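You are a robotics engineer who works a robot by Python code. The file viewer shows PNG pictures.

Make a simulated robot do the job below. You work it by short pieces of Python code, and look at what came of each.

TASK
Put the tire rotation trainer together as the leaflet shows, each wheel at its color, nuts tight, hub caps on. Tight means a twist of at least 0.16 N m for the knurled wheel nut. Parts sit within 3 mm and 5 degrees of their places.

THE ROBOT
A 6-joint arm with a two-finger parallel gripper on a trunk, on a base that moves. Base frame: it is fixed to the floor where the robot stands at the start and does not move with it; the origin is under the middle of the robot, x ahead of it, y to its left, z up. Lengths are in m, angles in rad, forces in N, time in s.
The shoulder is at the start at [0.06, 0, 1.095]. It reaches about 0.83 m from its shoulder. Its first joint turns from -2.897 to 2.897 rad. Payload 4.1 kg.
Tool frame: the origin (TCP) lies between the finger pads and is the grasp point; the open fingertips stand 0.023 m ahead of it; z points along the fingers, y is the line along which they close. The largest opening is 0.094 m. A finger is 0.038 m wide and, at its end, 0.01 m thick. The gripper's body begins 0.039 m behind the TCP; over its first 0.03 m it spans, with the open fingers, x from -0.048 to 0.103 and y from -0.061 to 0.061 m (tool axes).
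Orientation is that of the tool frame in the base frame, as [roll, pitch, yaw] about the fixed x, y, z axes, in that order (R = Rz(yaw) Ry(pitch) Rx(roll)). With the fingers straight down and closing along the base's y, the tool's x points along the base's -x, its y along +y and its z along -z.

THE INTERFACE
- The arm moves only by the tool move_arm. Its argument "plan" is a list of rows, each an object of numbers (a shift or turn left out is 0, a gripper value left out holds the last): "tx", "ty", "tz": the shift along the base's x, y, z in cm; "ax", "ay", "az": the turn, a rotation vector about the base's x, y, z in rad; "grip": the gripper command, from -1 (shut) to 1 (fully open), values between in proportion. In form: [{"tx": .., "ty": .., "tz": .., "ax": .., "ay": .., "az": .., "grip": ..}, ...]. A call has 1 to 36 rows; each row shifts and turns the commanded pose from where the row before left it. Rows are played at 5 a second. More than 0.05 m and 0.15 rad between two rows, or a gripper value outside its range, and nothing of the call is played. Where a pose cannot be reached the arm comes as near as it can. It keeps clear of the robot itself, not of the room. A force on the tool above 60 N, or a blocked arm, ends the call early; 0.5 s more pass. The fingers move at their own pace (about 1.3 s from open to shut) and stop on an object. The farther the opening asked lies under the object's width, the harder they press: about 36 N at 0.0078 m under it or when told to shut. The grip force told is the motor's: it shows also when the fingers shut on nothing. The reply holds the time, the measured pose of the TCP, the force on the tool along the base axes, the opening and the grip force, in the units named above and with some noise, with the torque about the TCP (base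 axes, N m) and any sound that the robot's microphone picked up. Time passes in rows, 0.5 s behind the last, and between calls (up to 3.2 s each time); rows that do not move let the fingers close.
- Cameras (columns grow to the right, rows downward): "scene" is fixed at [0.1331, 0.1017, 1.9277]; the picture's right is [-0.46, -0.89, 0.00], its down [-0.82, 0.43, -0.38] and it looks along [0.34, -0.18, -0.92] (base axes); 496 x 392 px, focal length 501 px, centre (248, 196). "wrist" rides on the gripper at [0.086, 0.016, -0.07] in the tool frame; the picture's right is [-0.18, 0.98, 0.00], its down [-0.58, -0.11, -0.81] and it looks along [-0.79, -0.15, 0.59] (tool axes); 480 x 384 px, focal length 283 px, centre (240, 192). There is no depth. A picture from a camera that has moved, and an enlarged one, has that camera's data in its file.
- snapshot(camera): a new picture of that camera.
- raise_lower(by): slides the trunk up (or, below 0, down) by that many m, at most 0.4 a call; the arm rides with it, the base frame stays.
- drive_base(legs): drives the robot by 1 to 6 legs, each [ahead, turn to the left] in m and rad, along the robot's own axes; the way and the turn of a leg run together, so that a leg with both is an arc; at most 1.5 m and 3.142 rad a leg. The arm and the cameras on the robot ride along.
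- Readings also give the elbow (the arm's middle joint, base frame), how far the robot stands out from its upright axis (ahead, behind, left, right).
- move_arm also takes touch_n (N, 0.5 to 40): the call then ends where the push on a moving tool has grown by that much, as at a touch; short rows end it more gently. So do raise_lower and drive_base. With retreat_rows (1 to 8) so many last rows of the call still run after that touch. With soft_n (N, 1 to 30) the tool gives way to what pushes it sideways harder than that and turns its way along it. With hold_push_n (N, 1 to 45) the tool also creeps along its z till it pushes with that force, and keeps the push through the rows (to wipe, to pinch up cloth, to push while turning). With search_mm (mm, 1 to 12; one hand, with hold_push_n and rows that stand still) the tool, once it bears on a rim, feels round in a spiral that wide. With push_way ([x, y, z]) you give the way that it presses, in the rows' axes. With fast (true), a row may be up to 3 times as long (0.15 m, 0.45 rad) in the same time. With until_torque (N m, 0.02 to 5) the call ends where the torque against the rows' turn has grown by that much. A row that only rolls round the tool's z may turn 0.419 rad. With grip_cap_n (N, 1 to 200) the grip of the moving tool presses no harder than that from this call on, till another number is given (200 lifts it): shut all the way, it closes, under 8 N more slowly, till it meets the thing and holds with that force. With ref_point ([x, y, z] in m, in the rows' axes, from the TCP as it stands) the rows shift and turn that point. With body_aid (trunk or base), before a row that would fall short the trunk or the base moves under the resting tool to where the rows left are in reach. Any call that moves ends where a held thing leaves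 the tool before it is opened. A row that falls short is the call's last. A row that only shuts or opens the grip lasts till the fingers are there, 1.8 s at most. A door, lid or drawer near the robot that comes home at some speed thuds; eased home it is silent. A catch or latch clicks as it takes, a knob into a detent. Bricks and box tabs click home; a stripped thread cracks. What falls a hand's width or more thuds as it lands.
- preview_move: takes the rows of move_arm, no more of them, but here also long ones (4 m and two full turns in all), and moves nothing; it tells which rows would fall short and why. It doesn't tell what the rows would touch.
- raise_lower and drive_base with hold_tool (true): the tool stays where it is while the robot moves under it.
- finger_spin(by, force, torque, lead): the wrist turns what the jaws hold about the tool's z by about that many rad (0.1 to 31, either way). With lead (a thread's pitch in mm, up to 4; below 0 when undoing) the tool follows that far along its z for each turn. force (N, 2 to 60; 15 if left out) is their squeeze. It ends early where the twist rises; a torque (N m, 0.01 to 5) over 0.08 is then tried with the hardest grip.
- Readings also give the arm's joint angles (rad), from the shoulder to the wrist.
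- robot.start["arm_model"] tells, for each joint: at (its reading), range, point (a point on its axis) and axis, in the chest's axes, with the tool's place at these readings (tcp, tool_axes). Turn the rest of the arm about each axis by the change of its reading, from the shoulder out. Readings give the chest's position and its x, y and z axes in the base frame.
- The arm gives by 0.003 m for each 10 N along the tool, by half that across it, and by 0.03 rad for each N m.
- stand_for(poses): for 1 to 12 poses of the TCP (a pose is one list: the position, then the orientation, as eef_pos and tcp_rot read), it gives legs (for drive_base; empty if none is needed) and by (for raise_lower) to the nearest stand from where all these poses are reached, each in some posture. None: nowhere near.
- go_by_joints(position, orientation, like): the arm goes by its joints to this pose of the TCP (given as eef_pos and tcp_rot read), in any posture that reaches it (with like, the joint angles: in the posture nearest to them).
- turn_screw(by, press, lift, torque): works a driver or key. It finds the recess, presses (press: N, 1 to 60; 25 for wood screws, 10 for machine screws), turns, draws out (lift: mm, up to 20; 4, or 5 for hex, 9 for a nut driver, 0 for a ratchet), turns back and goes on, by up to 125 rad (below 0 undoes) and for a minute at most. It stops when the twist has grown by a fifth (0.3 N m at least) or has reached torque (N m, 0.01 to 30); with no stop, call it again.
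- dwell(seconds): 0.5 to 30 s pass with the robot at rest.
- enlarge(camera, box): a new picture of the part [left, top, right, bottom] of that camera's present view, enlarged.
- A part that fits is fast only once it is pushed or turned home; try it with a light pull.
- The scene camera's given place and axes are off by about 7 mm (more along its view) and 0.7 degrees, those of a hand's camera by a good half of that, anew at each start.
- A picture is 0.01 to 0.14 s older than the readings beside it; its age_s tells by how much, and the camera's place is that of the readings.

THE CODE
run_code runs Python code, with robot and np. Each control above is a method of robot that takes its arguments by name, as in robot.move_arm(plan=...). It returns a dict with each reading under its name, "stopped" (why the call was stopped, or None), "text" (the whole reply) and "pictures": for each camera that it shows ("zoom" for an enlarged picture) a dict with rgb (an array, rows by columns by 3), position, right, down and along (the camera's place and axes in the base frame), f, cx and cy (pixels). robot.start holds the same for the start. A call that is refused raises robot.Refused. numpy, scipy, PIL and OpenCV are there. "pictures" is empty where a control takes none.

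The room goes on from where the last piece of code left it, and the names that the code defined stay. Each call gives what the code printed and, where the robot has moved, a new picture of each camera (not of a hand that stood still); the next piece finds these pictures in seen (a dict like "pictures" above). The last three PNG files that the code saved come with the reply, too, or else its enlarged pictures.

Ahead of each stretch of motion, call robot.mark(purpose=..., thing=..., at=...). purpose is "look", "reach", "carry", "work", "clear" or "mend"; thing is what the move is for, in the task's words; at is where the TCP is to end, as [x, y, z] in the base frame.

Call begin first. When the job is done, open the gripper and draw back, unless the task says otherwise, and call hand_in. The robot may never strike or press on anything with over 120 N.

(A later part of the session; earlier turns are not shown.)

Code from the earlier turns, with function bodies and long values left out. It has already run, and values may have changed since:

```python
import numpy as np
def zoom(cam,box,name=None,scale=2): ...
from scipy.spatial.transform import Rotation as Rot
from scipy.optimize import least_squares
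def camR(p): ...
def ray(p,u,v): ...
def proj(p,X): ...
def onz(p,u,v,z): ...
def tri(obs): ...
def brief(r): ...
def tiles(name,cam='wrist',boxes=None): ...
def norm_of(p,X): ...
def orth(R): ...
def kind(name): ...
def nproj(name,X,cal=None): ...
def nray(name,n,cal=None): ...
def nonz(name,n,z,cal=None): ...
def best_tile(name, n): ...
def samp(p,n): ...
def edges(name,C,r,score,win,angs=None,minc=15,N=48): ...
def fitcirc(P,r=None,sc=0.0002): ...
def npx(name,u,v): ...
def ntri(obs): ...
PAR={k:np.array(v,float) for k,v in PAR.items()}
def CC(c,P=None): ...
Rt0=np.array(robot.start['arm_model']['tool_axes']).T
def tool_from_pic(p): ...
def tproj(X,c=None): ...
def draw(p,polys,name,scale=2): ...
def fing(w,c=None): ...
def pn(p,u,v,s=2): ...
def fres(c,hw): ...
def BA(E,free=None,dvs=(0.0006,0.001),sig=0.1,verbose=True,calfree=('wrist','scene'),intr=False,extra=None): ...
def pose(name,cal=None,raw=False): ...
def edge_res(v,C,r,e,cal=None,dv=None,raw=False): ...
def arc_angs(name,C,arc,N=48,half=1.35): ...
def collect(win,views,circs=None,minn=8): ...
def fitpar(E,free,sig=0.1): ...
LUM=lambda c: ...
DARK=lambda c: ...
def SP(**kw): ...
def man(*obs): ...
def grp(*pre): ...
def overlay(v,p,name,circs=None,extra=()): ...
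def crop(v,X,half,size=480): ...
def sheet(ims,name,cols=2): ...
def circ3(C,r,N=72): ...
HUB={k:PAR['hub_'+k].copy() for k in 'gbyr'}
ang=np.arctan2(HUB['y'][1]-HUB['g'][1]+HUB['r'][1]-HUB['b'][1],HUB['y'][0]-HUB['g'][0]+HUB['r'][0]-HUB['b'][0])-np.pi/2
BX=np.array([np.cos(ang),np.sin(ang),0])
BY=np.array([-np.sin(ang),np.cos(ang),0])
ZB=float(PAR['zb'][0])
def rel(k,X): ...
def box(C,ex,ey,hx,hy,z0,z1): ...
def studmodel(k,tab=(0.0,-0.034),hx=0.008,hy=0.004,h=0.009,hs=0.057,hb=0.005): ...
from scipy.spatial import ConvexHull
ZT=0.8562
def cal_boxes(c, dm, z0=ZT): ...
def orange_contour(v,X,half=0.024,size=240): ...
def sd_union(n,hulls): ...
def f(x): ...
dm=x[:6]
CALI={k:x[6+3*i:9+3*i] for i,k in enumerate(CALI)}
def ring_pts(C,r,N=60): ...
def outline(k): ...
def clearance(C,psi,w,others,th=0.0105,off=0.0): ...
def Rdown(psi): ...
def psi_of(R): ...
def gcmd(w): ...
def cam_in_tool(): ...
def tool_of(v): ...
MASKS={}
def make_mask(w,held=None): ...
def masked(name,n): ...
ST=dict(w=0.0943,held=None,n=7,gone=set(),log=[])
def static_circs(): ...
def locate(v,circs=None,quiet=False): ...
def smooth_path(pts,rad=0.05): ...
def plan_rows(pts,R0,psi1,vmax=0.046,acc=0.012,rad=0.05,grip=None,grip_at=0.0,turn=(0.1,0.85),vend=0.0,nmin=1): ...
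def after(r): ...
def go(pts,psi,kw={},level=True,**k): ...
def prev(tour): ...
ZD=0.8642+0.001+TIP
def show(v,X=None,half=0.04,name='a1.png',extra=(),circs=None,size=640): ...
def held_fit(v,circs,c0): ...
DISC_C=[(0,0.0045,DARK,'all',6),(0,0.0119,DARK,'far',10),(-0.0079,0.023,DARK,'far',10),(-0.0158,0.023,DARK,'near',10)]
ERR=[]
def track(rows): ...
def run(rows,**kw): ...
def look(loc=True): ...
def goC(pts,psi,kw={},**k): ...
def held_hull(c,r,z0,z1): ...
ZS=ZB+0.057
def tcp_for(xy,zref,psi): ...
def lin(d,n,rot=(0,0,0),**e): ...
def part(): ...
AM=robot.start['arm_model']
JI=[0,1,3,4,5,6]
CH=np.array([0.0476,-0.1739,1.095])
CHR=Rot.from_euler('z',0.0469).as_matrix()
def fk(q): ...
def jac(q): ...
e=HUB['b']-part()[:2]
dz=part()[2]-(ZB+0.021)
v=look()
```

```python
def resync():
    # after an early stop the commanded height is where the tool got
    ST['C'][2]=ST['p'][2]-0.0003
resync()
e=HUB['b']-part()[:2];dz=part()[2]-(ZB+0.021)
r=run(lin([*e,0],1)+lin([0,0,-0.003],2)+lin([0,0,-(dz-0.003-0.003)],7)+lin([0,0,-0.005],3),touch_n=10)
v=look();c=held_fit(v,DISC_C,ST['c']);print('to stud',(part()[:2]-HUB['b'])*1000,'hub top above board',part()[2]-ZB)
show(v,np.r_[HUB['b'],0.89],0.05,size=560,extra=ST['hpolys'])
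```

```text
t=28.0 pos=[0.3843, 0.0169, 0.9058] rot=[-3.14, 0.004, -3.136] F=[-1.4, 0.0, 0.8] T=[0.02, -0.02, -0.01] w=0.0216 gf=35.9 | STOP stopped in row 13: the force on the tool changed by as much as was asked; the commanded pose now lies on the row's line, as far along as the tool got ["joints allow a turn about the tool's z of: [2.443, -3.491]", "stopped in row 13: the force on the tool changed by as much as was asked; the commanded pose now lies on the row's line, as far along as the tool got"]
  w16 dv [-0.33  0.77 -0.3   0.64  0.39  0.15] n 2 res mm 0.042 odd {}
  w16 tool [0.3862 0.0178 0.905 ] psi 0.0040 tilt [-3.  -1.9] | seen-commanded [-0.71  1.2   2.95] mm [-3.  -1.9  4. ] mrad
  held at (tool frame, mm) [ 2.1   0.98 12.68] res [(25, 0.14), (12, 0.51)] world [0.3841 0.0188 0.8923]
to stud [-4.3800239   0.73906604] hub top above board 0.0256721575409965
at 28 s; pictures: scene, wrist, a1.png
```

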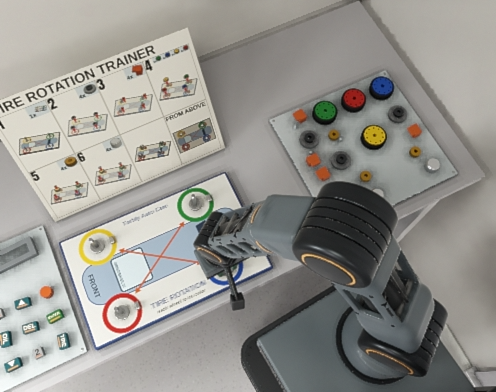

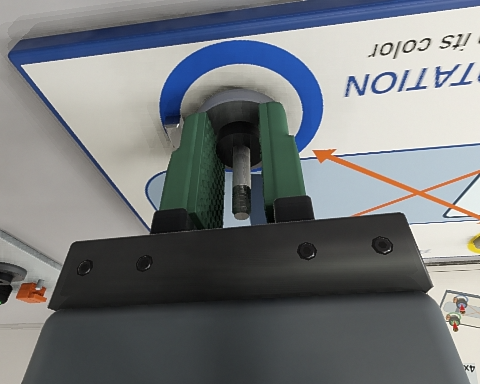

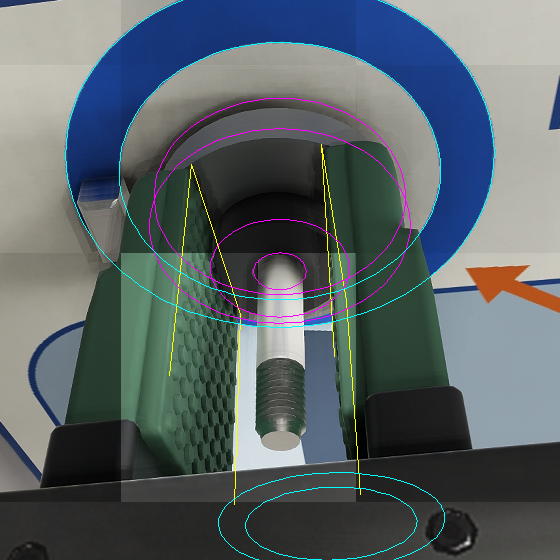

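```python
resync()
pz=robot.enlarge(camera='wrist',box=[200,165,280,229])['pictures']['zoom']
o,R=pose(v);u=(o[:2]-HUB['b']);u/=np.linalg.norm(u)
zz=np.arange(0.040,0.0575,0.00005);prof=samp(pz,nproj(v,np.c_[np.tile(HUB['b']+0.004*u,(len(zz),1)),ZB+zz])).mean(1)
from scipy.signal import find_peaks
pk=find_peaks(-prof,prominence=3)[0];print('thread lines at mm',(zz[pk]*1000).round(2),np.diff(zz[pk]*1000).round(2))
imz=draw(pz,[],None,1)
ZTR=0.987
robot.mark(purpose='clear',thing='brake disc',at=[*ST['C'][:2],0.96])
r=run([dict(grip=gcmd(0.036))]);ST['held']=None
P=PAR['discC']
robot.mark(purpose='reach',thing='brake disc',at=[*P,ZD])
r=goC([[*ST['C'][:2],ZTR],[*P,0.965],[*P,0.91]],0.0,rad=[0.03,0.06])
v=look()
sheet([imz,show(v,np.r_[P,0.868],0.04,None,size=480)],'a1.png')
```

```text
thread lines at mm [42.3  43.05 44.3  45.   46.25 46.7  47.15 47.55 48.05 48.8  50.05 50.9
 51.3  52.55 53.75 54.65 56.1 ] [0.75 1.25 0.7  1.25 0.45 0.45 0.4  0.5  0.75 1.25 0.85 0.4  1.25 1.2
 0.9  1.45]
t=28.8 pos=[0.3842, 0.017, 0.9057] rot=[-3.14, 0.002, -3.136] F=[0.9, 0.4, -0.3] T=[-0.02, -0.02, 0.01] w=0.0363 gf=0.0  ['mean force: [0.13, -0.23, 0.18]', "joints allow a turn about the tool's z of: [2.443, -3.491]"]
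t=33.1 pos=[0.5261, -0.523, 0.9112] rot=[-3.14, 0.002, -3.136] F=[-0.2, 0.3, 0.0] T=[0.0, 0.0, -0.02] w=0.0363 gf=0.1  ["joints allow a turn about the tool's z of: [3.665, -2.269]"]
  w17 dv [ 0.9  -0.73 -0.85  0.05  0.02 -0.2 ] n 9 res mm 0.066 odd {}
  w17 tool [ 0.5274 -0.5237  0.9105] psi 0.0035 tilt [-2.3 -3. ] | seen-commanded [0.22 2.23 0.54] mm [-2.3 -3.   3.5] mrad
at 33 s; pictures: scene, wrist, a1.png
```

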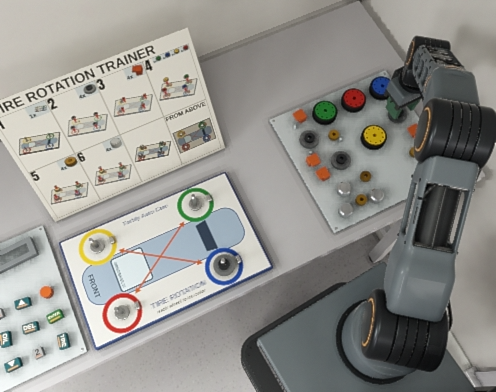

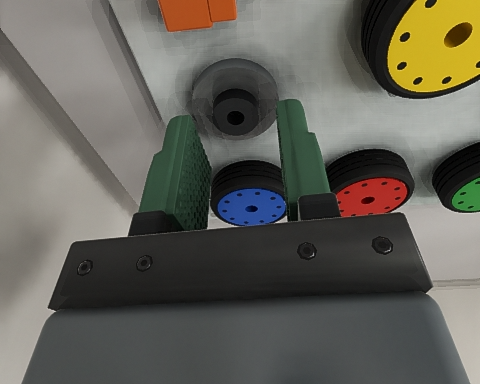

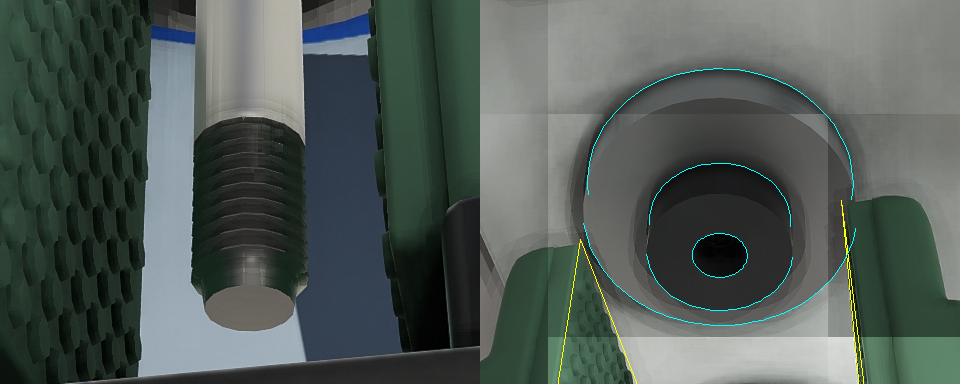

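```python
ST['C']=ST['C']+np.array([-0.3,1.2,0.4])/1000;ST['CR']=Rot.from_rotvec([-0.0025,-0.0022,0.0036]).as_matrix()@ST['CR']
def rot_to(psi): return Rot.from_matrix(Rdown(psi)@ST['CR'].T).as_rotvec()
def descend(T,psi,n=4,rot=None):
    """last way down from the seen pose: the sideways correction comes first"""
    d=np.asarray(T)-ST['p'];a=rot_to(psi) if rot is None else rot
    w=np.array({3:[0.35,0.45,0.2],4:[0.22,0.36,0.28,0.14]}[n]);wl=np.array([0.6,0.4,0,0])[:n]
    rows=[]
    for k in range(n): rows+=lin([d[0]*wl[k],d[1]*wl[k],d[2]*w[k]],1,a*wl[k])
    return rows
def grip_disc(k):
    P=PAR[k]
    r=run(descend([*P,ZD-0.0002],0.0));v=look()
    e=ST['R'].T@(np.r_[P,ZD]-ST['p']);print('  off (tool)',(e*1000).round(2))
    assert abs(e[1])<0.002 and abs(e[0])<0.004 and abs(e[2])<0.0017
    r=run([dict(grip=-1)]);ST['gone'].add(k);assert 0.019<r['grip_width']<0.025
    v=look();c=held_fit(v,DISC_C,ST['R'].T@(np.r_[P,0.8721]-ST['p']))
    ST['held']=held_hull(c,0.0235,0.0075,0.0165)+held_hull(c,0.0125,0,0.008)
def carry_disc(h):
    T=tcp_for(HUB[h],ZS+0.0158+0.010,0)
    robot.mark(purpose='carry',thing='brake disc',at=list(tcp_for(HUB[h],ZB+0.021,0)))
    r=goC([[*ST['C'][:2],0.985],[*T[:2],0.992],T],0.0,rad=[0.07,0.04])
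    v=look();c=held_fit(v,DISC_C,ST['c']);print('to stud',(part()[:2]-HUB[h])*1000,'gap',part()[2]-0.0158-ZS)
    show(v,np.r_[HUB[h],0.92],0.06,extra=ST['hpolys']+[(nproj(v,q),'lime') for q in studmodel(h)[:5]],size=480)
grip_disc('discC');carry_disc('g')
```

```text
t=34.1 pos=[0.5269, -0.5254, 0.8889] rot=[3.139, -0.005, 3.139] F=[0.3, 0.8, 0.7] T=[0.0, -0.01, 0.04] w=0.0362 gf=0.1  ["joints allow a turn about the tool's z of: [3.665, -2.269]"]
  w18 dv [ 0.29 -0.22 -1.82 -0.1  -2.16  1.  ] n 6 res mm 0.043 odd {'dn_C': 0.44}
  w18 tool [ 0.5273 -0.5262  0.8879] psi -0.0049 tilt [0.7 5.2] | seen-commanded [0.66 0.76 0.08] mm [ 0.7  5.2 -4.9] mrad
  off (tool) [ 0.14  0.27 -0.26]
t=35.0 pos=[0.527, -0.5257, 0.8889] rot=[3.139, -0.005, 3.139] F=[-0.2, -0.1, 0.1] T=[-0.05, -0.01, 0.0] w=0.0228 gf=36.0  ['mean force: [0.11, 0.1, 0.58]', "joints allow a turn about the tool's z of: [3.665, -2.269]"]
  w19 dv [-0.64 -0.89 -0.38 -0.14 -0.02 -0.02] n 1 res mm 0.023 odd {}
  w19 tool [ 0.5261 -0.5271  0.8892] psi -0.0060 tilt [0.5 7.1] | seen-commanded [-0.54 -0.12  1.34] mm [ 0.5  7.1 -6. ] mrad
  held at (tool frame, mm) [-0.54 -0.17 16.45] res [(72, 0.04), (15, 0.01), (8, 0.02), (18, 0.02)] world [ 0.5265 -0.5272  0.8727]
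t=39.0 pos=[0.542, 0.0125, 0.967] rot=[3.139, -0.005, 3.139] F=[-0.4, -0.8, 0.3] T=[0.06, -0.02, -0.01] w=0.0228 gf=36.0  ["joints allow a turn about the tool's z of: [2.618, -3.316]"]
  w20 dv [-0.65 -0.03  0.08 -0.61 -0.3  -0.03] n 2 res mm 0.065 odd {}
  w20 tool [0.5436 0.0118 0.9658] psi -0.0051 tilt [2.8 6.7] | seen-commanded [-0.27  1.52 -0.13] mm [ 2.8  6.7 -5.1] mrad
  held at (tool frame, mm) [-0.63 -0.18 16.49] res [(63, 0.04), (15, 0.01), (8, 0.06), (16, 0.01)] world [0.5441 0.0117 0.9493]
to stud [-0.28680792  1.55252926] gap 0.009829734120252342
at 39 s; pictures: scene, wrist, a1.png
```

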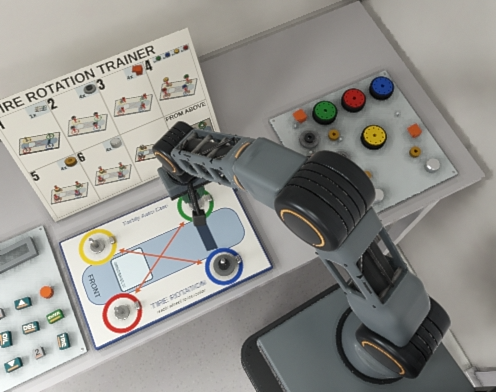

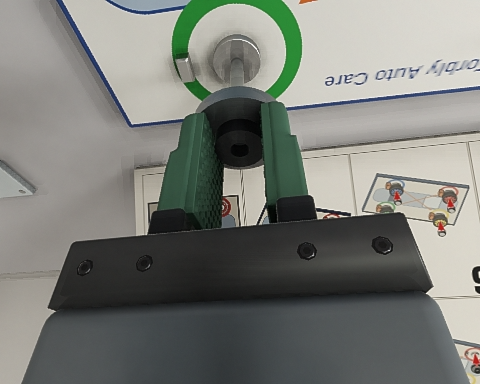

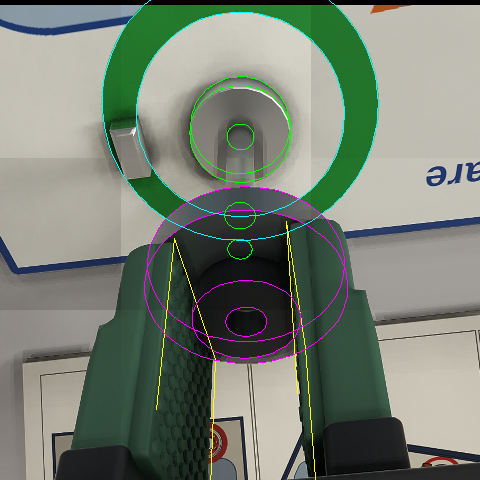

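```python
h='g'
e=HUB[h]-part()[:2]
r=run(lin([*e,-0.004],1)+lin([0,0,-0.0035],1))
v=look();print('to stud',(part()[:2]-HUB[h])*1000,'gap',part()[2]-0.0158-ZS)
r=run([{}]*20,hold_push_n=8,search_mm=3)
v=look();print('to stud',(part()[:2]-HUB[h])*1000,'hub top above board',part()[2]-ZB)
show(v,np.r_[HUB[h],0.89],0.05,size=480)
```

```text
t=39.7 pos=[0.5417, 0.0084, 0.9589] rot=[3.139, -0.005, 3.139] F=[-0.2, -0.2, -0.6] T=[0.01, 0.03, 0.02] w=0.0228 gf=36.2  ["joints allow a turn about the tool's z of: [2.618, -3.316]"]
  w21 dv [ 0.68  0.42 -0.55 -0.21 -0.44  0.11] n 2 res mm 0.061 odd {}
  w21 tool [0.5431 0.009  0.9589] psi -0.0053 tilt [1.5 6.2] | seen-commanded [-1.09  0.22  0.51] mm [ 1.5  6.2 -5.3] mrad
to stud [-0.80994559 -1.32257222] gap 0.002968344225696584
t=46.5 pos=[0.5435, 0.0107, 0.9045] rot=[-3.138, -0.005, 3.138] F=[0.2, 0.7, 0.9] T=[-0.02, 0.01, 0.02] w=0.0228 gf=35.3 | STOP stopped in row 20: it sank and bears again, or is held from two sides; the commanded pose is now the measured one ['mean force: [-0.18, -0.29, 2.77]', "joints allow a turn about the tool's z of: [2.618, -3.316]", 'the tool went since the first touch: [0.0003, 0.0007, -0.038]', 'stopped in row 20: it sank and bears again, or is held from two sides; the commanded pose is now the measured one']
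  w22 dv [ 0.4  -0.03 -0.26  0.04  0.25  0.01] n 2 res mm 0.057 odd {}
  w22 tool [0.5437 0.0104 0.9046] psi -0.0054 tilt [-2.7  5. ] | seen-commanded [ -0.51   1.67 -53.84] mm [-2.7  5.  -5.4] mrad
to stud [-0.20482992  0.05608866] hub top above board 0.021419988729447725
at 47 s; pictures: scene, wrist, a1.png
```

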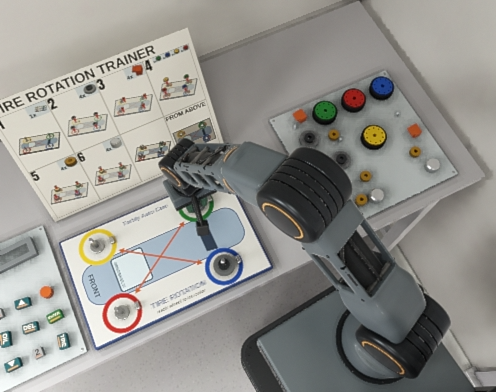

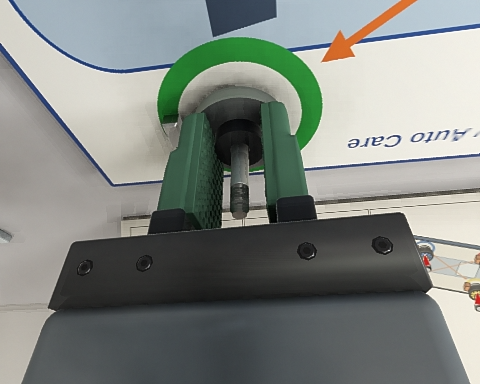

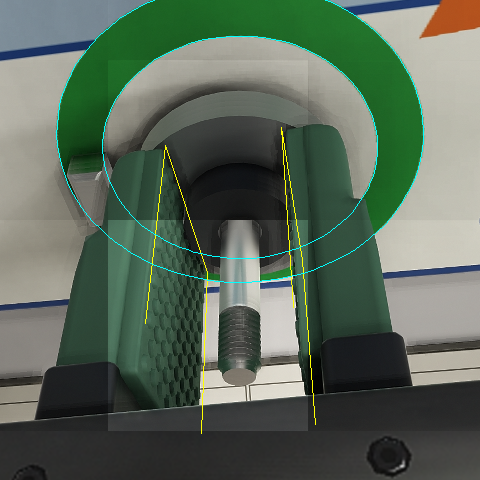

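```python
def adopt(): ST['C']=ST['p'].copy();ST['CR']=ST['R'].copy()
adopt()
def next_disc(k):
    robot.mark(purpose='clear',thing='brake disc',at=[*ST['C'][:2],0.96])
    r=run([dict(grip=gcmd(0.036))]);ST['held']=None
    P=PAR[k]
    robot.mark(purpose='reach',thing='brake disc',at=[*P,ZD])
    r=goC([[*ST['C'][:2],ZTR],[*P,0.972],[*P,0.91]],0.0,rad=[0.03,0.06])
    v=look()
next_disc('discB');grip_disc('discB');carry_disc('r')
```

```text
t=47.3 pos=[0.5435, 0.0107, 0.9046] rot=[-3.138, -0.005, 3.138] F=[0.1, 0.0, 0.4] T=[0.0, 0.03, 0.03] w=0.0359 gf=0.1  ['mean force: [0.38, 0.04, 0.16]', "joints allow a turn about the tool's z of: [2.618, -3.316]"]
t=50.5 pos=[0.488, -0.3383, 0.9115] rot=[3.14, -0.001, -3.137] F=[-0.3, 0.9, -0.2] T=[0.0, -0.01, 0.03] w=0.0359 gf=0.1  ["joints allow a turn about the tool's z of: [3.316, -2.618]"]
  w23 dv [-1.81 -0.97 -0.33  0.04 -2.04 -0.56] n 7 res mm 0.051 odd {}
  w23 tool [ 0.4883 -0.3384  0.9105] psi 0.0005 tilt [ 1.4 -0.7] | seen-commanded [ 1.98 -0.17  0.52] mm [ 1.4 -0.7  0.5] mrad
t=51.7 pos=[0.4844, -0.3378, 0.889] rot=[-3.141, 0.001, -3.137] F=[-0.4, 0.1, 4.3] T=[-0.05, 0.05, 0.02] w=0.0359 gf=0.1  ["joints allow a turn about the tool's z of: [3.316, -2.618]"]
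  w24 dv [ 0.54  0.74 -0.55  2.81 -0.09 -1.73] n 8 res mm 0.075 odd {'dn_B': 0.51}
  w24 tool [ 0.4844 -0.338   0.8886] psi 0.0003 tilt [ 3.1 -1.3] | seen-commanded [0.13 0.09 1.14] mm [ 3.1 -1.3  0.3] mrad
  off (tool) [-1.85 -0.26  0.42]
t=52.5 pos=[0.4842, -0.3376, 0.8891] rot=[-3.141, -0.001, -3.137] F=[-0.7, 0.0, 3.9] T=[0.03, 0.03, 0.04] w=0.0213 gf=35.9  ['mean force: [-0.09, 0.16, 3.78]', "joints allow a turn about the tool's z of: [3.316, -2.618]"]
  w25 dv [ 0.42  0.78 -1.08 -0.11 -1.28 -0.78] n 3 res mm 0.081 odd {}
  w25 tool [ 0.4843 -0.3379  0.8884] psi 0.0014 tilt [ 0.4 -1.7] | seen-commanded [-0.04  0.22  0.9 ] mm [ 0.4 -1.7  1.4] mrad
  held at (tool frame, mm) [-1.88 -0.16 16.38] res [(72, 0.05), (13, 0.02), (8, 0.03), (18, 0.02)] world [ 0.4862 -0.338   0.872 ]
t=56.6 pos=[0.3985, 0.2484, 0.9652] rot=[-3.141, 0.001, -3.137] F=[-0.5, 0.2, -0.9] T=[0.0, -0.01, -0.01] w=0.0213 gf=36.4  ["joints allow a turn about the tool's z of: [1.92, -3.84]"]
  w26 dv [-0.85  0.9   0.25 -1.17 -0.61  0.55] n 6 res mm 0.034 odd {}
  w26 tool [0.399  0.2484 0.965 ] psi 0.0013 tilt [-1.8 -0.7] | seen-commanded [ 0.84  0.19 -0.78] mm [-1.8 -0.7  1.3] mrad
  held at (tool frame, mm) [-1.95 -0.17 16.35] res [(67, 0.03), (13, 0.01), (7, 0.02), (14, 0.02)] world [0.401  0.2482 0.9487]
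to stud [0.91875515 0.15797646] gap 0.009247969150431024
at 57 s; pictures: scene, wrist, a1.png
```

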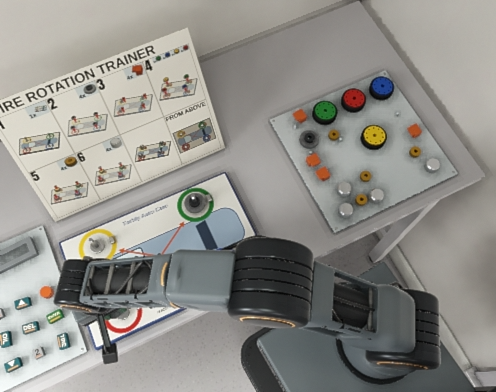

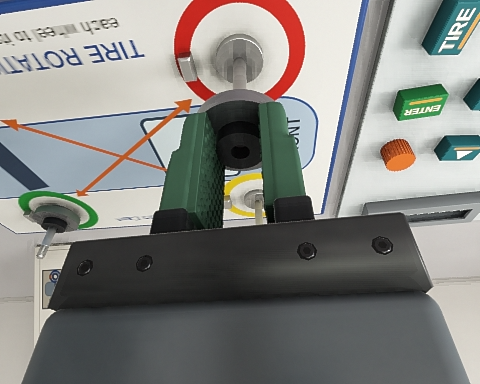

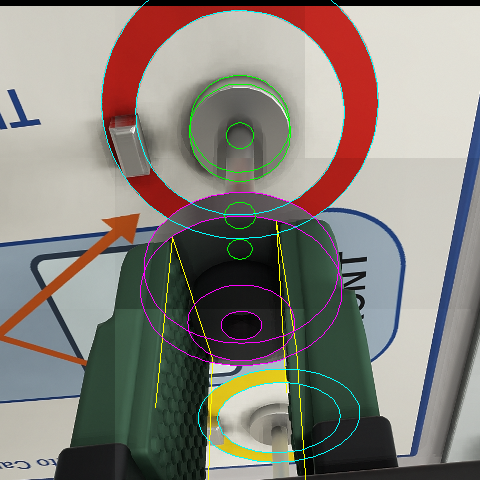

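```python
def slide_on(h,hgt,gain=0.6,push=8):
    e=(HUB[h]-part()[:2])*gain;gap=part()[2]-hgt-ZS
    r=run(lin([*e,-(gap-0.002)*0.55],1)+lin([0,0,-(gap-0.002)*0.45],1))
    r=run([{}]*12,hold_push_n=push,search_mm=3)
    v=look();adopt();print('to stud',(part()[:2]-HUB[h])*1000,'top above board',part()[2]-ZB)
    show(v,np.r_[HUB[h],0.895],0.055,size=480)
slide_on('r',0.0158)
```

```text
t=57.4 pos=[0.3971, 0.248, 0.9592] rot=[-3.141, 0.001, -3.137] F=[-0.2, -0.2, -0.5] T=[-0.01, 0.01, -0.01] w=0.0213 gf=36.3  ["joints allow a turn about the tool's z of: [1.92, -3.84]"]
t=65.4 pos=[0.398, 0.249, 0.9051] rot=[-3.141, 0.001, -3.137] F=[-0.8, -0.4, 1.2] T=[0.02, 0.01, -0.01] w=0.0213 gf=35.8 | STOP stopped in row 12: it sank and bears again, or is held from two sides; the commanded pose is now the measured one ['mean force: [-0.3, -0.39, 3.73]', "joints allow a turn about the tool's z of: [1.92, -3.84]", 'the tool went since the first touch: [0.0002, -0.0006, -0.0381]', 'stopped in row 12: it sank and bears again, or is held from two sides; the commanded pose is now the measured one']
  w27 dv [0.27 0.82 0.2  0.62 0.2  0.19] n 2 res mm 0.035 odd {}
  w27 tool [0.3982 0.2484 0.9045] psi 0.0010 tilt [-0.6 -0.2] | seen-commanded [  0.56   0.28 -54.05] mm [-0.6 -0.2  1. ] mrad
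to stud [0.08503449 0.17124341] top above board 0.021532139509652826
at 65 s; pictures: scene, wrist, a1.png
```

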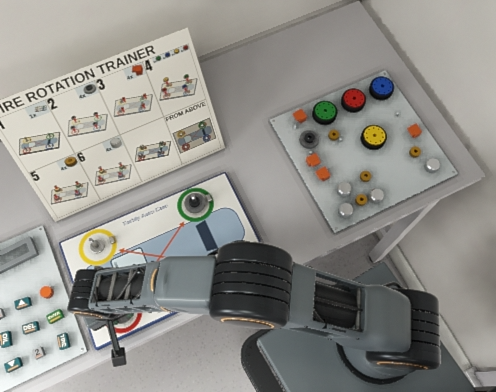

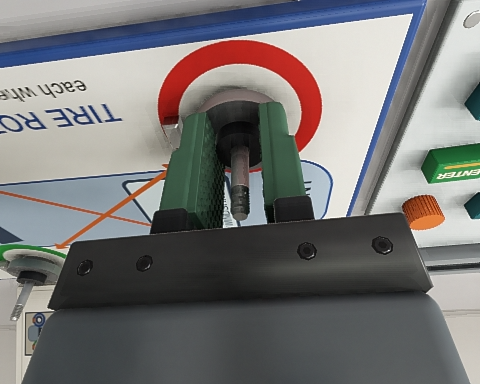

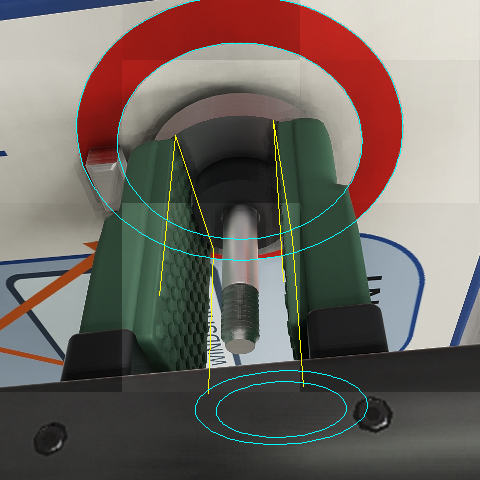

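```python
TIP=0.0244;ZD=0.8892
def descend(T,psi,n=4,rot=None,gain=0.6):
    T=np.asarray(T,float);d=T-(gain*ST['p']+(1-gain)*ST['C']);a=rot_to(psi) if rot is None else rot
    w=np.array({3:[0.35,0.45,0.2],4:[0.22,0.36,0.28,0.14]}[n]);wl=np.array([0.6,0.4,0,0])[:n]
    rows=[]
    for k in range(n): rows+=lin([d[0]*wl[k],d[1]*wl[k],d[2]*w[k]],1,a*wl[k])
    return rows
next_disc('discA');grip_disc('discA');carry_disc('y')
```

```text
t=66.2 pos=[0.398, 0.2492, 0.9052] rot=[-3.141, 0.001, -3.137] F=[0.4, 0.9, 0.2] T=[0.03, 0.0, 0.01] w=0.0365 gf=0.0  ['mean force: [-0.03, 0.09, 0.48]', "joints allow a turn about the tool's z of: [1.92, -3.84]"]
t=70.3 pos=[0.5688, -0.302, 0.9086] rot=[-3.141, -0.001, -3.137] F=[0.3, 0.1, -0.2] T=[-0.01, 0.01, -0.02] w=0.0365 gf=0.1  ["joints allow a turn about the tool's z of: [3.142, -2.618]"]
  w28 dv [-0.03  0.81 -0.42  0.46 -0.06  0.46] n 8 res mm 0.052 odd {}
  w28 tool [ 0.5686 -0.3024  0.908 ] psi 0.0011 tilt [-0.1  0.6] | seen-commanded [-0.09 -1.11 -1.98] mm [-0.1  0.7  1.1] mrad
t=71.4 pos=[0.5678, -0.2996, 0.8904] rot=[-3.141, 0.001, -3.139] F=[0.5, 0.3, -0.4] T=[-0.01, 0.01, 0.02] w=0.0365 gf=0.0  ["joints allow a turn about the tool's z of: [3.142, -2.618]"]
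  w29 dv [ 0.55 -0.23 -0.41  0.57  1.21  0.16] n 8 res mm 0.047 odd {}
  w29 tool [ 0.5688 -0.3004  0.8897] psi -0.0004 tilt [-0.   1.8] | seen-commanded [ 0.02  0.26 -0.47] mm [-0.   1.8 -0.4] mrad
  off (tool) [ 0.07 -0.92  0.52]
t=72.4 pos=[0.5678, -0.2995, 0.8905] rot=[-3.141, 0.001, -3.137] F=[0.3, 0.6, 0.6] T=[-0.01, -0.02, 0.02] w=0.0227 gf=36.2  ['mean force: [-0.02, 0.02, 0.42]', "joints allow a turn about the tool's z of: [3.142, -2.618]"]
  w30 dv [ 0.7  -0.44 -1.1  -0.26 -0.69 -0.25] n 3 res mm 0.044 odd {}
  w30 tool [ 0.5692 -0.3007  0.8894] psi -0.0007 tilt [-1.5 -0.3] | seen-commanded [ 0.43 -0.09 -0.83] mm [-1.5 -0.3 -0.7] mrad
  held at (tool frame, mm) [ 0.07 -0.18 17.68] res [(72, 0.05), (15, 0.02), (9, 0.01), (22, 0.02)] world [ 0.5692 -0.3009  0.8717]
t=76.4 pos=[0.5554, 0.2392, 0.9659] rot=[-3.141, 0.001, -3.137] F=[-0.4, 0.0, -0.5] T=[0.03, 0.0, -0.02] w=0.0227 gf=36.0  ["joints allow a turn about the tool's z of: [2.269, -3.665]"]
  w31 dv [ 0.64 -0.05  0.09 -0.22 -0.7   0.01] n 2 res mm 0.038 odd {}
  w31 tool [0.5562 0.24   0.967 ] psi 0.0016 tilt [-0.1 -1.5] | seen-commanded [ 0.07 -0.35 -0.09] mm [-0.1 -1.5  1.6] mrad
  held at (tool frame, mm) [-1.000e-02 -1.800e-01  1.769e+01] res [(63, 0.04), (15, 0.02), (9, 0.03), (24, 0.01)] world [0.5562 0.2398 0.9493]
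to stud [ 0.17884228 -0.35504849] gap 0.009892793766125174
at 76 s; pictures: scene, wrist, a1.png
```

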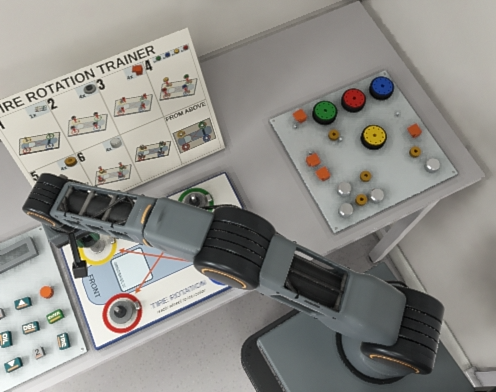

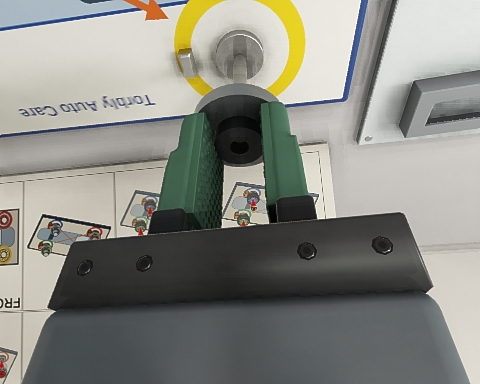

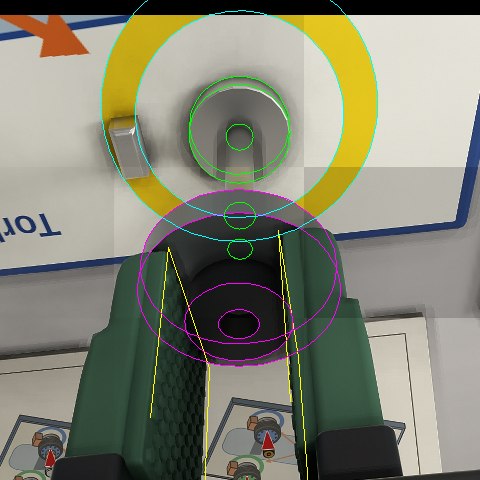

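```python
slide_on('y',0.0158)
ims=[]
for v,k in (('w12','b'),('w15','b'),('w21','g'),('w31','y')):
    C=np.r_[HUB[k],ZB]-0.0335*BY
    ims.append(draw(crop(v,C+[0,0,0.004],0.016),[(nproj(v,q),'lime') for q in box(C,BX,BY,0.008,0.004,ZB,ZB+0.008)],None,1))
sheet(ims,'a2.png')
```

```text
t=77.1 pos=[0.5555, 0.2394, 0.9587] rot=[-3.141, 0.001, -3.138] F=[0.1, -0.3, -0.6] T=[0.0, -0.03, -0.02] w=0.0227 gf=36.2  ["joints allow a turn about the tool's z of: [2.269, -3.665]"]
t=86.8 pos=[0.5564, 0.2396, 0.9064] rot=[3.13, 0.004, -3.141] F=[-0.9, 2.6, 1.5] T=[0.03, 0.03, -0.02] w=0.0227 gf=35.6 | STOP stopped in row 12: it sank and bears again, or is held from two sides; the commanded pose is now the measured one ['mean force: [-0.33, 0.13, 4.68]', "joints allow a turn about the tool's z of: [2.269, -3.665]", 'the tool went since the first touch: [-0.0002, -0.001, 0.0001]', 'stopped in row 12: it sank and bears again, or is held from two sides; the commanded pose is now the measured one']
  w32 dv [-0.93  0.46 -0.37  0.38  0.57  0.06] n 2 res mm 0.038 odd {}
  w32 tool [0.5562 0.2395 0.9061] psi -0.0011 tilt [ 9.9 -1. ] | seen-commanded [  0.22  -1.09 -53.17] mm [ 9.9 -0.9 -1.1] mrad
to stud [ 0.20751266 -0.70372542] top above board 0.02172161746709489
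at 87 s; pictures: scene, wrist, a1.png, a2.png
```

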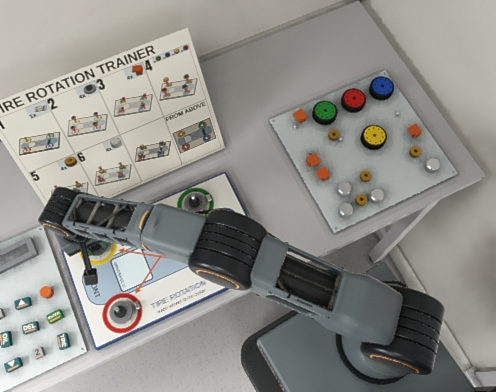

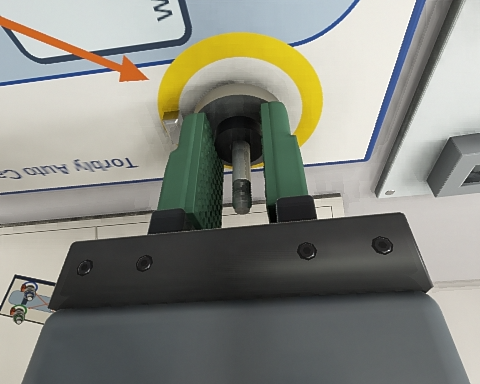

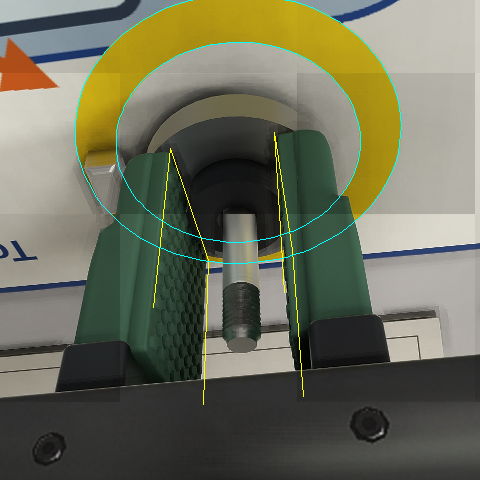

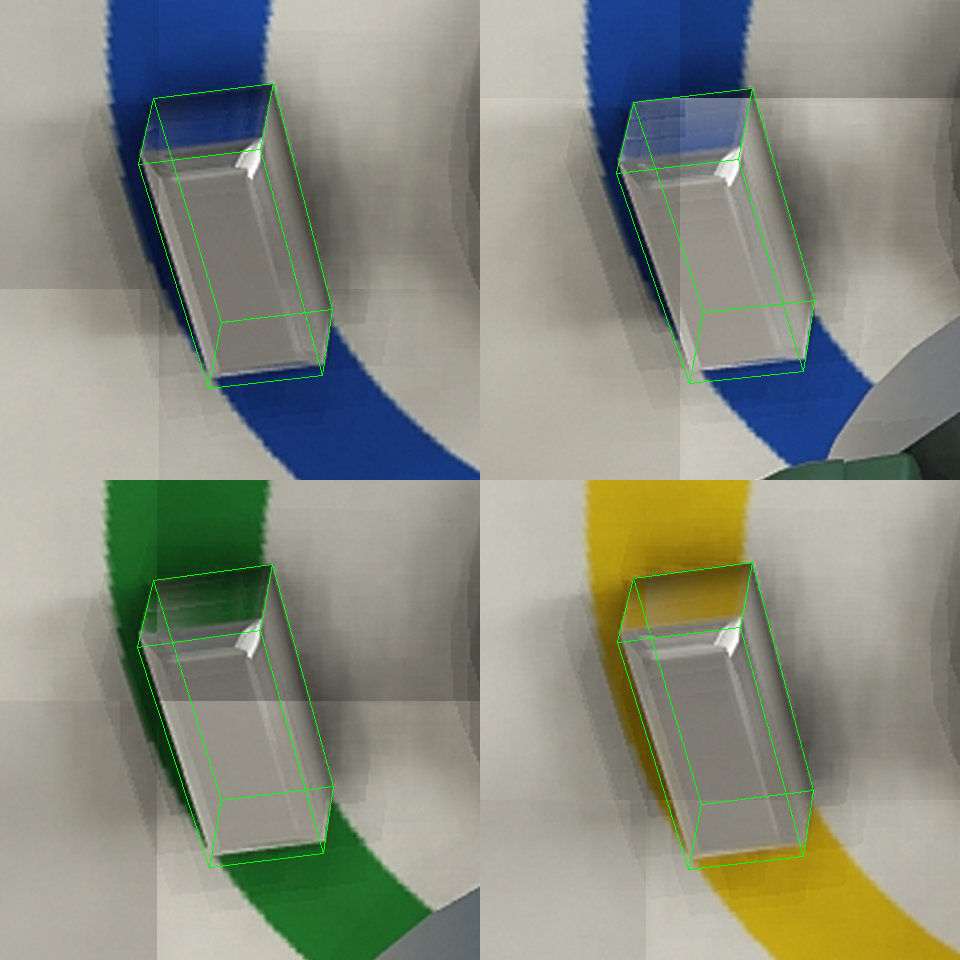

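```python
robot.mark(purpose='clear',thing='brake disc',at=[*ST['C'][:2],0.96])
r=run([dict(grip=gcmd(0.034))]);ST['held']=None
def cal_grasp(k,off,tipz):
    ps=CALI[k][2]-np.pi;ex=Rdown(ps)[:,0]
    return np.r_[CALI[k][:2]+off*ex[:2],ZT+tipz+TIP],ps
G,ps=cal_grasp('C2',-0.0075,0.0118)
robot.mark(purpose='reach',thing='brake caliper',at=list(G))
r=goC([[*ST['C'][:2],ZTR],[*G[:2],0.975],[*G[:2],0.915]],ps,rad=[0.03,0.06])
v=look()
def calpolys(v,c,z0=ZT,col='magenta'): return [(nproj(v,q),col) for b in cal_boxes(c,dm,z0) for q in b]
show(v,np.r_[CALI['C2'][:2],0.868],0.04,extra=calpolys(v,CALI['C2'])+calpolys(v,CALI['C3']))
```

```text
t=87.6 pos=[0.555, 0.2377, 0.9054] rot=[3.13, 0.004, -3.139] F=[0.4, 0.1, -0.2] T=[0.0, 0.0, 0.0] w=0.0335 gf=0.1  ['mean force: [-0.5, 1.65, 0.1]', "joints allow a turn about the tool's z of: [2.269, -3.665]"]
t=91.6 pos=[0.5216, -0.28, 0.9153] rot=[-3.14, 0.001, 3.117] F=[0.0, 0.4, -0.2] T=[-0.03, 0.0, 0.01] w=0.0335 gf=0.0  ["joints allow a turn about the tool's z of: [3.142, -2.793]"]
  w33 dv [-0.63 -1.14 -0.84 -0.51  0.43  0.48] n 2 res mm 0.045 odd {}
  w33 tool [ 0.5221 -0.2796  0.9147] psi -0.0256 tilt [-1.3 -1.5] | seen-commanded [-2.11 -1.19 -0.29] mm [-1.3 -1.5  0.4] mrad
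at 92 s; pictures: scene, wrist, a1.png
```

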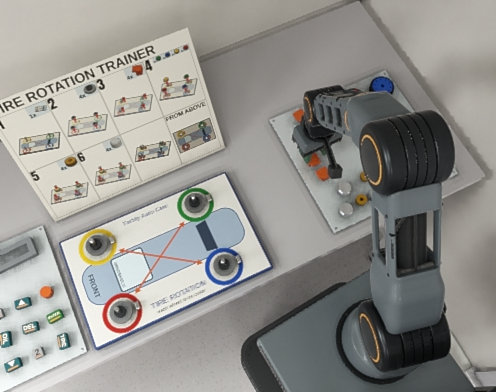

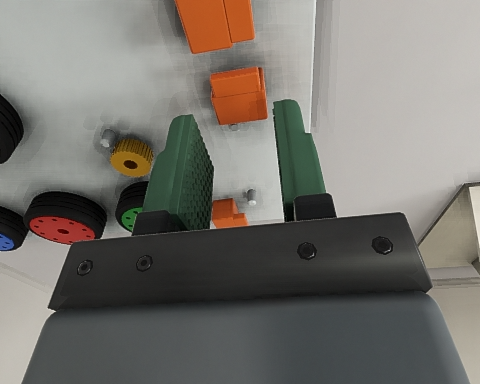

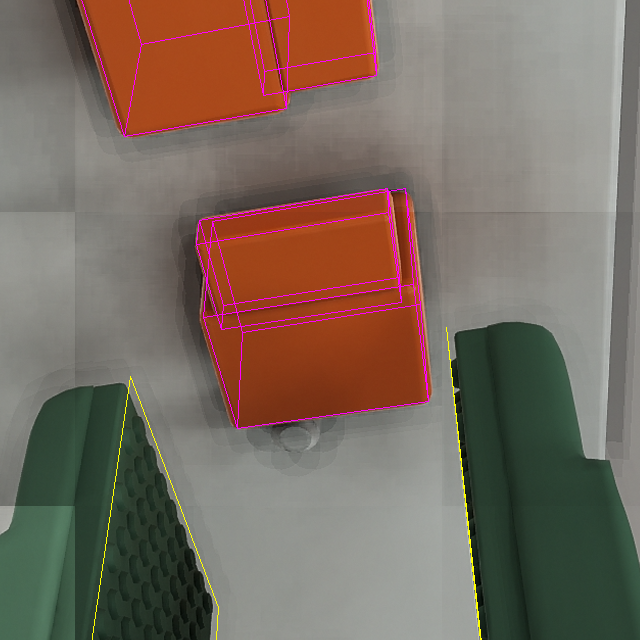

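```python
def cal_fit(v,c0,yaw0=0.0,half=0.024,free_yaw=False):
    """caliper in the tool frame: c = middle of the body's top; lip along tool +x"""
    p,R=tool_of(v);keep=MASKS[v];MASKS[v]=make_mask(ST['w']);X=p+R@(np.array(c0)+[0.004,0,0.008])
    e=orange_contour(v,X,half);MASKS[v]=keep
    def corners(x):
        bs=cal_boxes(np.array([0,0,0.]),dm,-dm[2]);M=Rot.from_rotvec([0,x[4],x[3]]).as_matrix()@np.diag([1.,-1,-1])
        return [[q@M.T+x[:3] for q in b] for b in bs]
    def f(x,raw=False):
        H=[ConvexHull(tproj(np.r_[b[0][:4],b[1][:4]])) for b in corners(x)];o=sd_union(e,H)*0.12
        if raw: return o
        o=o/0.0002;return np.r_[np.sign(o)*np.sqrt(np.log1p(o*o)),(x[:3]-c0)/0.001,(x[3]-yaw0)/0.01,x[4]/0.005]
    x=least_squares(f,np.r_[c0,yaw0,0],x_scale=0.001).x
    print('  caliper in hand (mm)',(x[:3]*1000).round(2),'yaw,pitch',(x[3:]*1000).round(1),'n',len(e),'res',np.median(np.abs(f(x,True))).round(5),'start',(np.array(c0)*1000).round(2))
    ST['hpolys']=[(tproj(q),'magenta') for b in corners(x) for q in b];ST['hbox']=[np.r_[b[0][:4],b[1][:4]] for b in corners(x)]
    return x
def grip_cal(k,G,ps,gain=0.7):
    r=run(descend(G,ps,gain=gain));v=look()
    c0=ST['R'].T@(np.r_[CALI[k][:2],ZT+dm[2]]-ST['p']);x=cal_fit(v,c0)
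    want=Rdown(ps).T@(np.r_[CALI[k][:2],ZT+dm[2]]-G);e=x[:3]-want;print('  off',(e*1000).round(2))
    assert abs(e[1])<0.002 and abs(e[0])<0.0025 and abs(e[2])<0.0017
    r=run([dict(grip=-1)]);assert 0.020<r['grip_width']<0.026
    v=look();x=cal_fit(v,np.r_[x[0],-0.0002,x[2]]);ST['c']=x[:3];ST['cyaw']=x[3];ST['held']=ST['hbox']
    show(v,np.r_[CALI[k][:2],0.868],0.035,extra=ST['hpolys'],size=560)
ST['C']=ST['C']+np.array([-0.0017,-0.0012,0])
grip_cal('C2',G,ps)
```

```text
t=92.9 pos=[0.5245, -0.2779, 0.8927] rot=[-3.14, 0.003, 3.117] F=[0.1, 0.2, -0.2] T=[0.01, -0.01, -0.01] w=0.0335 gf=0.0  ["joints allow a turn about the tool's z of: [3.142, -2.793]"]
  w34 dv [-0.4  -0.34 -0.52  0.08  0.23 -0.18] n 1 res mm 0.014 odd {}
  w34 tool [ 0.5258 -0.2788  0.8916] psi -0.0255 tilt [-0.5 -1.1] | seen-commanded [ 1.31 -0.33 -1.01] mm [-0.5 -1.1  0.4] mrad
  caliper in hand (mm) [ 8.5  -0.17 15.79] yaw,pitch [-3.6 -3.9] n 144 res 0.00015 start [ 9.12  0.3  15.53]
  off [ 1.   -0.17 -0.56]
t=93.6 pos=[0.5245, -0.2779, 0.8926] rot=[-3.14, 0.003, 3.117] F=[-1.5, -0.2, -1.2] T=[0.0, 0.0, -0.01] w=0.0251 gf=36.3  ['mean force: [0.2, -0.05, 0.1]', "joints allow a turn about the tool's z of: [3.142, -2.793]"]
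  w35 dv [-0.34 -0.45 -0.69  0.06  0.29 -0.19] n 1 res mm 0.014 odd {}
  w35 tool [ 0.526  -0.2789  0.8913] psi -0.0255 tilt [-0.5 -1.2] | seen-commanded [ 1.47 -0.44 -1.28] mm [-0.5 -1.2  0.5] mrad
  caliper in hand (mm) [ 8.27 -0.08 16.01] yaw,pitch [ 2.7 -4.2] n 102 res 7e-05 start [ 8.5  -0.2  15.79]
at 94 s; pictures: scene, wrist, a1.png
```

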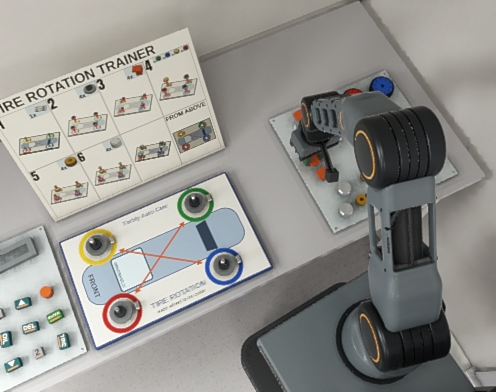

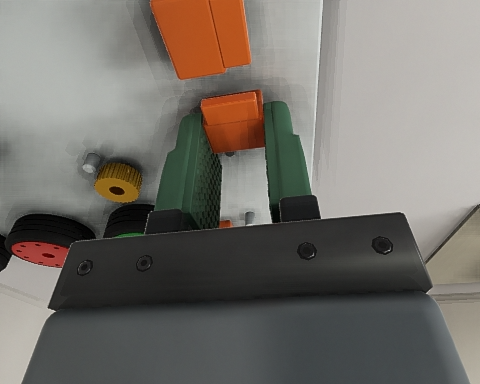

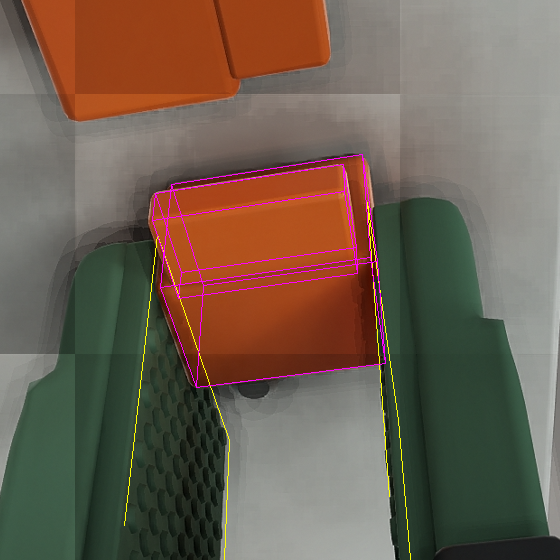

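```python
PSC=-np.pi/2+ang
def TAB(h): return HUB[h]-0.0335*BY[:2]
def carry_cal(h,top=0.965):
    T=tcp_for(TAB(h),ZB+0.020+0.008+0.008,PSC)
    robot.mark(purpose='carry',thing='brake caliper',at=list(tcp_for(TAB(h),ZB+0.020,PSC)))
    r=goC([[*ST['C'][:2],top],[*T[:2],top+0.005],T],PSC,rad=[0.06,0.04],turn=(0.12,0.8))
    return check_cal(h)
def check_cal(h,fit=True):
    v=look()
    if fit: x=cal_fit(v,ST['c']);ST['c']=x[:3]
    d=np.r_[part()[:2]-TAB(h),0];print('  to tab (board x,y)',round(d@BX*1000,2),round(d@BY*1000,2),'top above board',round((part()[2]-ZB)*1000,2),'yaw off',round(psi_of(ST['R'])-PSC,4))
    C=np.r_[TAB(h),ZB]
    show(v,C+[0,0.01,0.02],0.055,extra=ST['hpolys']+[(nproj(v,q),'lime') for q in box(C,BX,BY,0.008,0.004,ZB,ZB+0.008)+[circ3(np.r_[HUB[h],ZB+0.013],0.023),circ3(np.r_[HUB[h],ZB+0.021],0.012),circ3(np.r_[HUB[h],ZS],0.003)]],size=640)
    return v
v=carry_cal('b')
```

```text
t=98.2 pos=[0.3877, -0.0223, 0.9195] rot=[-3.142, 0.006, 1.523] F=[-0.5, -0.6, -0.4] T=[0.01, -0.01, 0.0] w=0.0251 gf=35.8  ["joints allow a turn about the tool's z of: [0.873, -5.061]"]
  w36 dv [ 0.4   1.58 -0.66  0.81 -0.23 -0.03] n 2 res mm 0.048 odd {}
  w36 tool [ 0.3891 -0.0225  0.9193] psi -1.6189 tilt [-6.   1.1] | seen-commanded [2.68 1.23 0.61] mm [-6.   1.1  2.3] mrad
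  caliper in hand (mm) [ 7.77  0.14 16.55] yaw,pitch [ 0.2 -0.4] n 60 res 3e-05 start [ 8.27 -0.08 16.01]
  to tab (board x,y) 2.8 0.76 top above board 36.03 yaw off 0.0024
at 98 s; pictures: scene, wrist, a1.png
```

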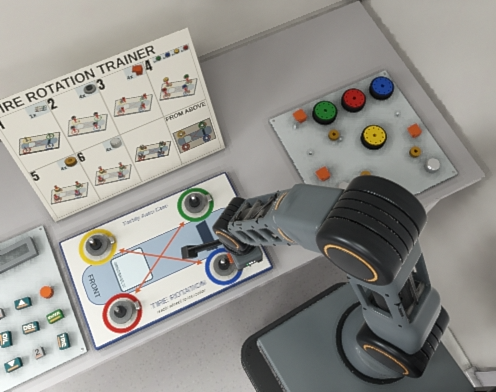

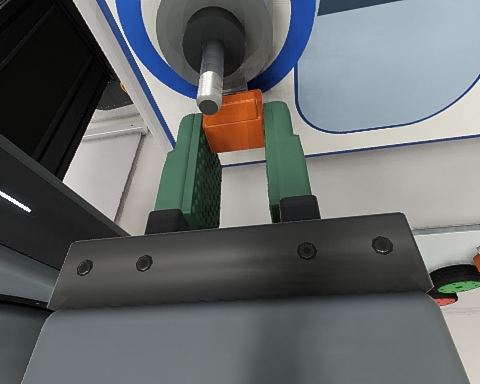

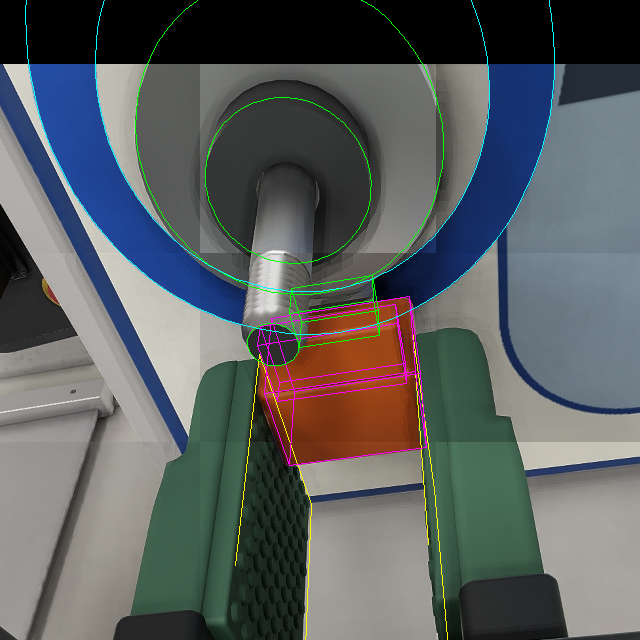

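```python
ST['c']=np.array([8.1,0.0,16.2])/1000
ST['C']=ST['C']+np.array([0.0017,0.0005,0])
def trim_cal(h,gain=0.8,gap=0.002):
    e=(TAB(h)-part()[:2])*gain;dz=part()[2]-(ZB+0.028+gap)
    return run(lin([*e,-dz*0.5],1)+lin([0,0,-dz*0.5],1))
r=trim_cal('b');v=check_cal('b',fit=False)
```

```text
t=99.0 pos=[0.384, -0.0257, 0.9137] rot=[-3.142, 0.006, 1.523] F=[-0.3, 0.8, -0.6] T=[0.01, 0.01, -0.01] w=0.0251 gf=36.4  ["joints allow a turn about the tool's z of: [0.873, -5.061]"]
  w37 dv [ 1.28  2.31  0.05  0.97 -0.43  0.05] n 2 res mm 0.053 odd {}
  w37 tool [ 0.3868 -0.0236  0.9129] psi -1.6195 tilt [-7.6 -0.2] | seen-commanded [0.88 0.32 0.61] mm [-7.6 -0.2  1.7] mrad
  to tab (board x,y) 0.47 -0.21 top above board 29.98 yaw off 0.0018
at 99 s; pictures: scene, wrist, a1.png
```

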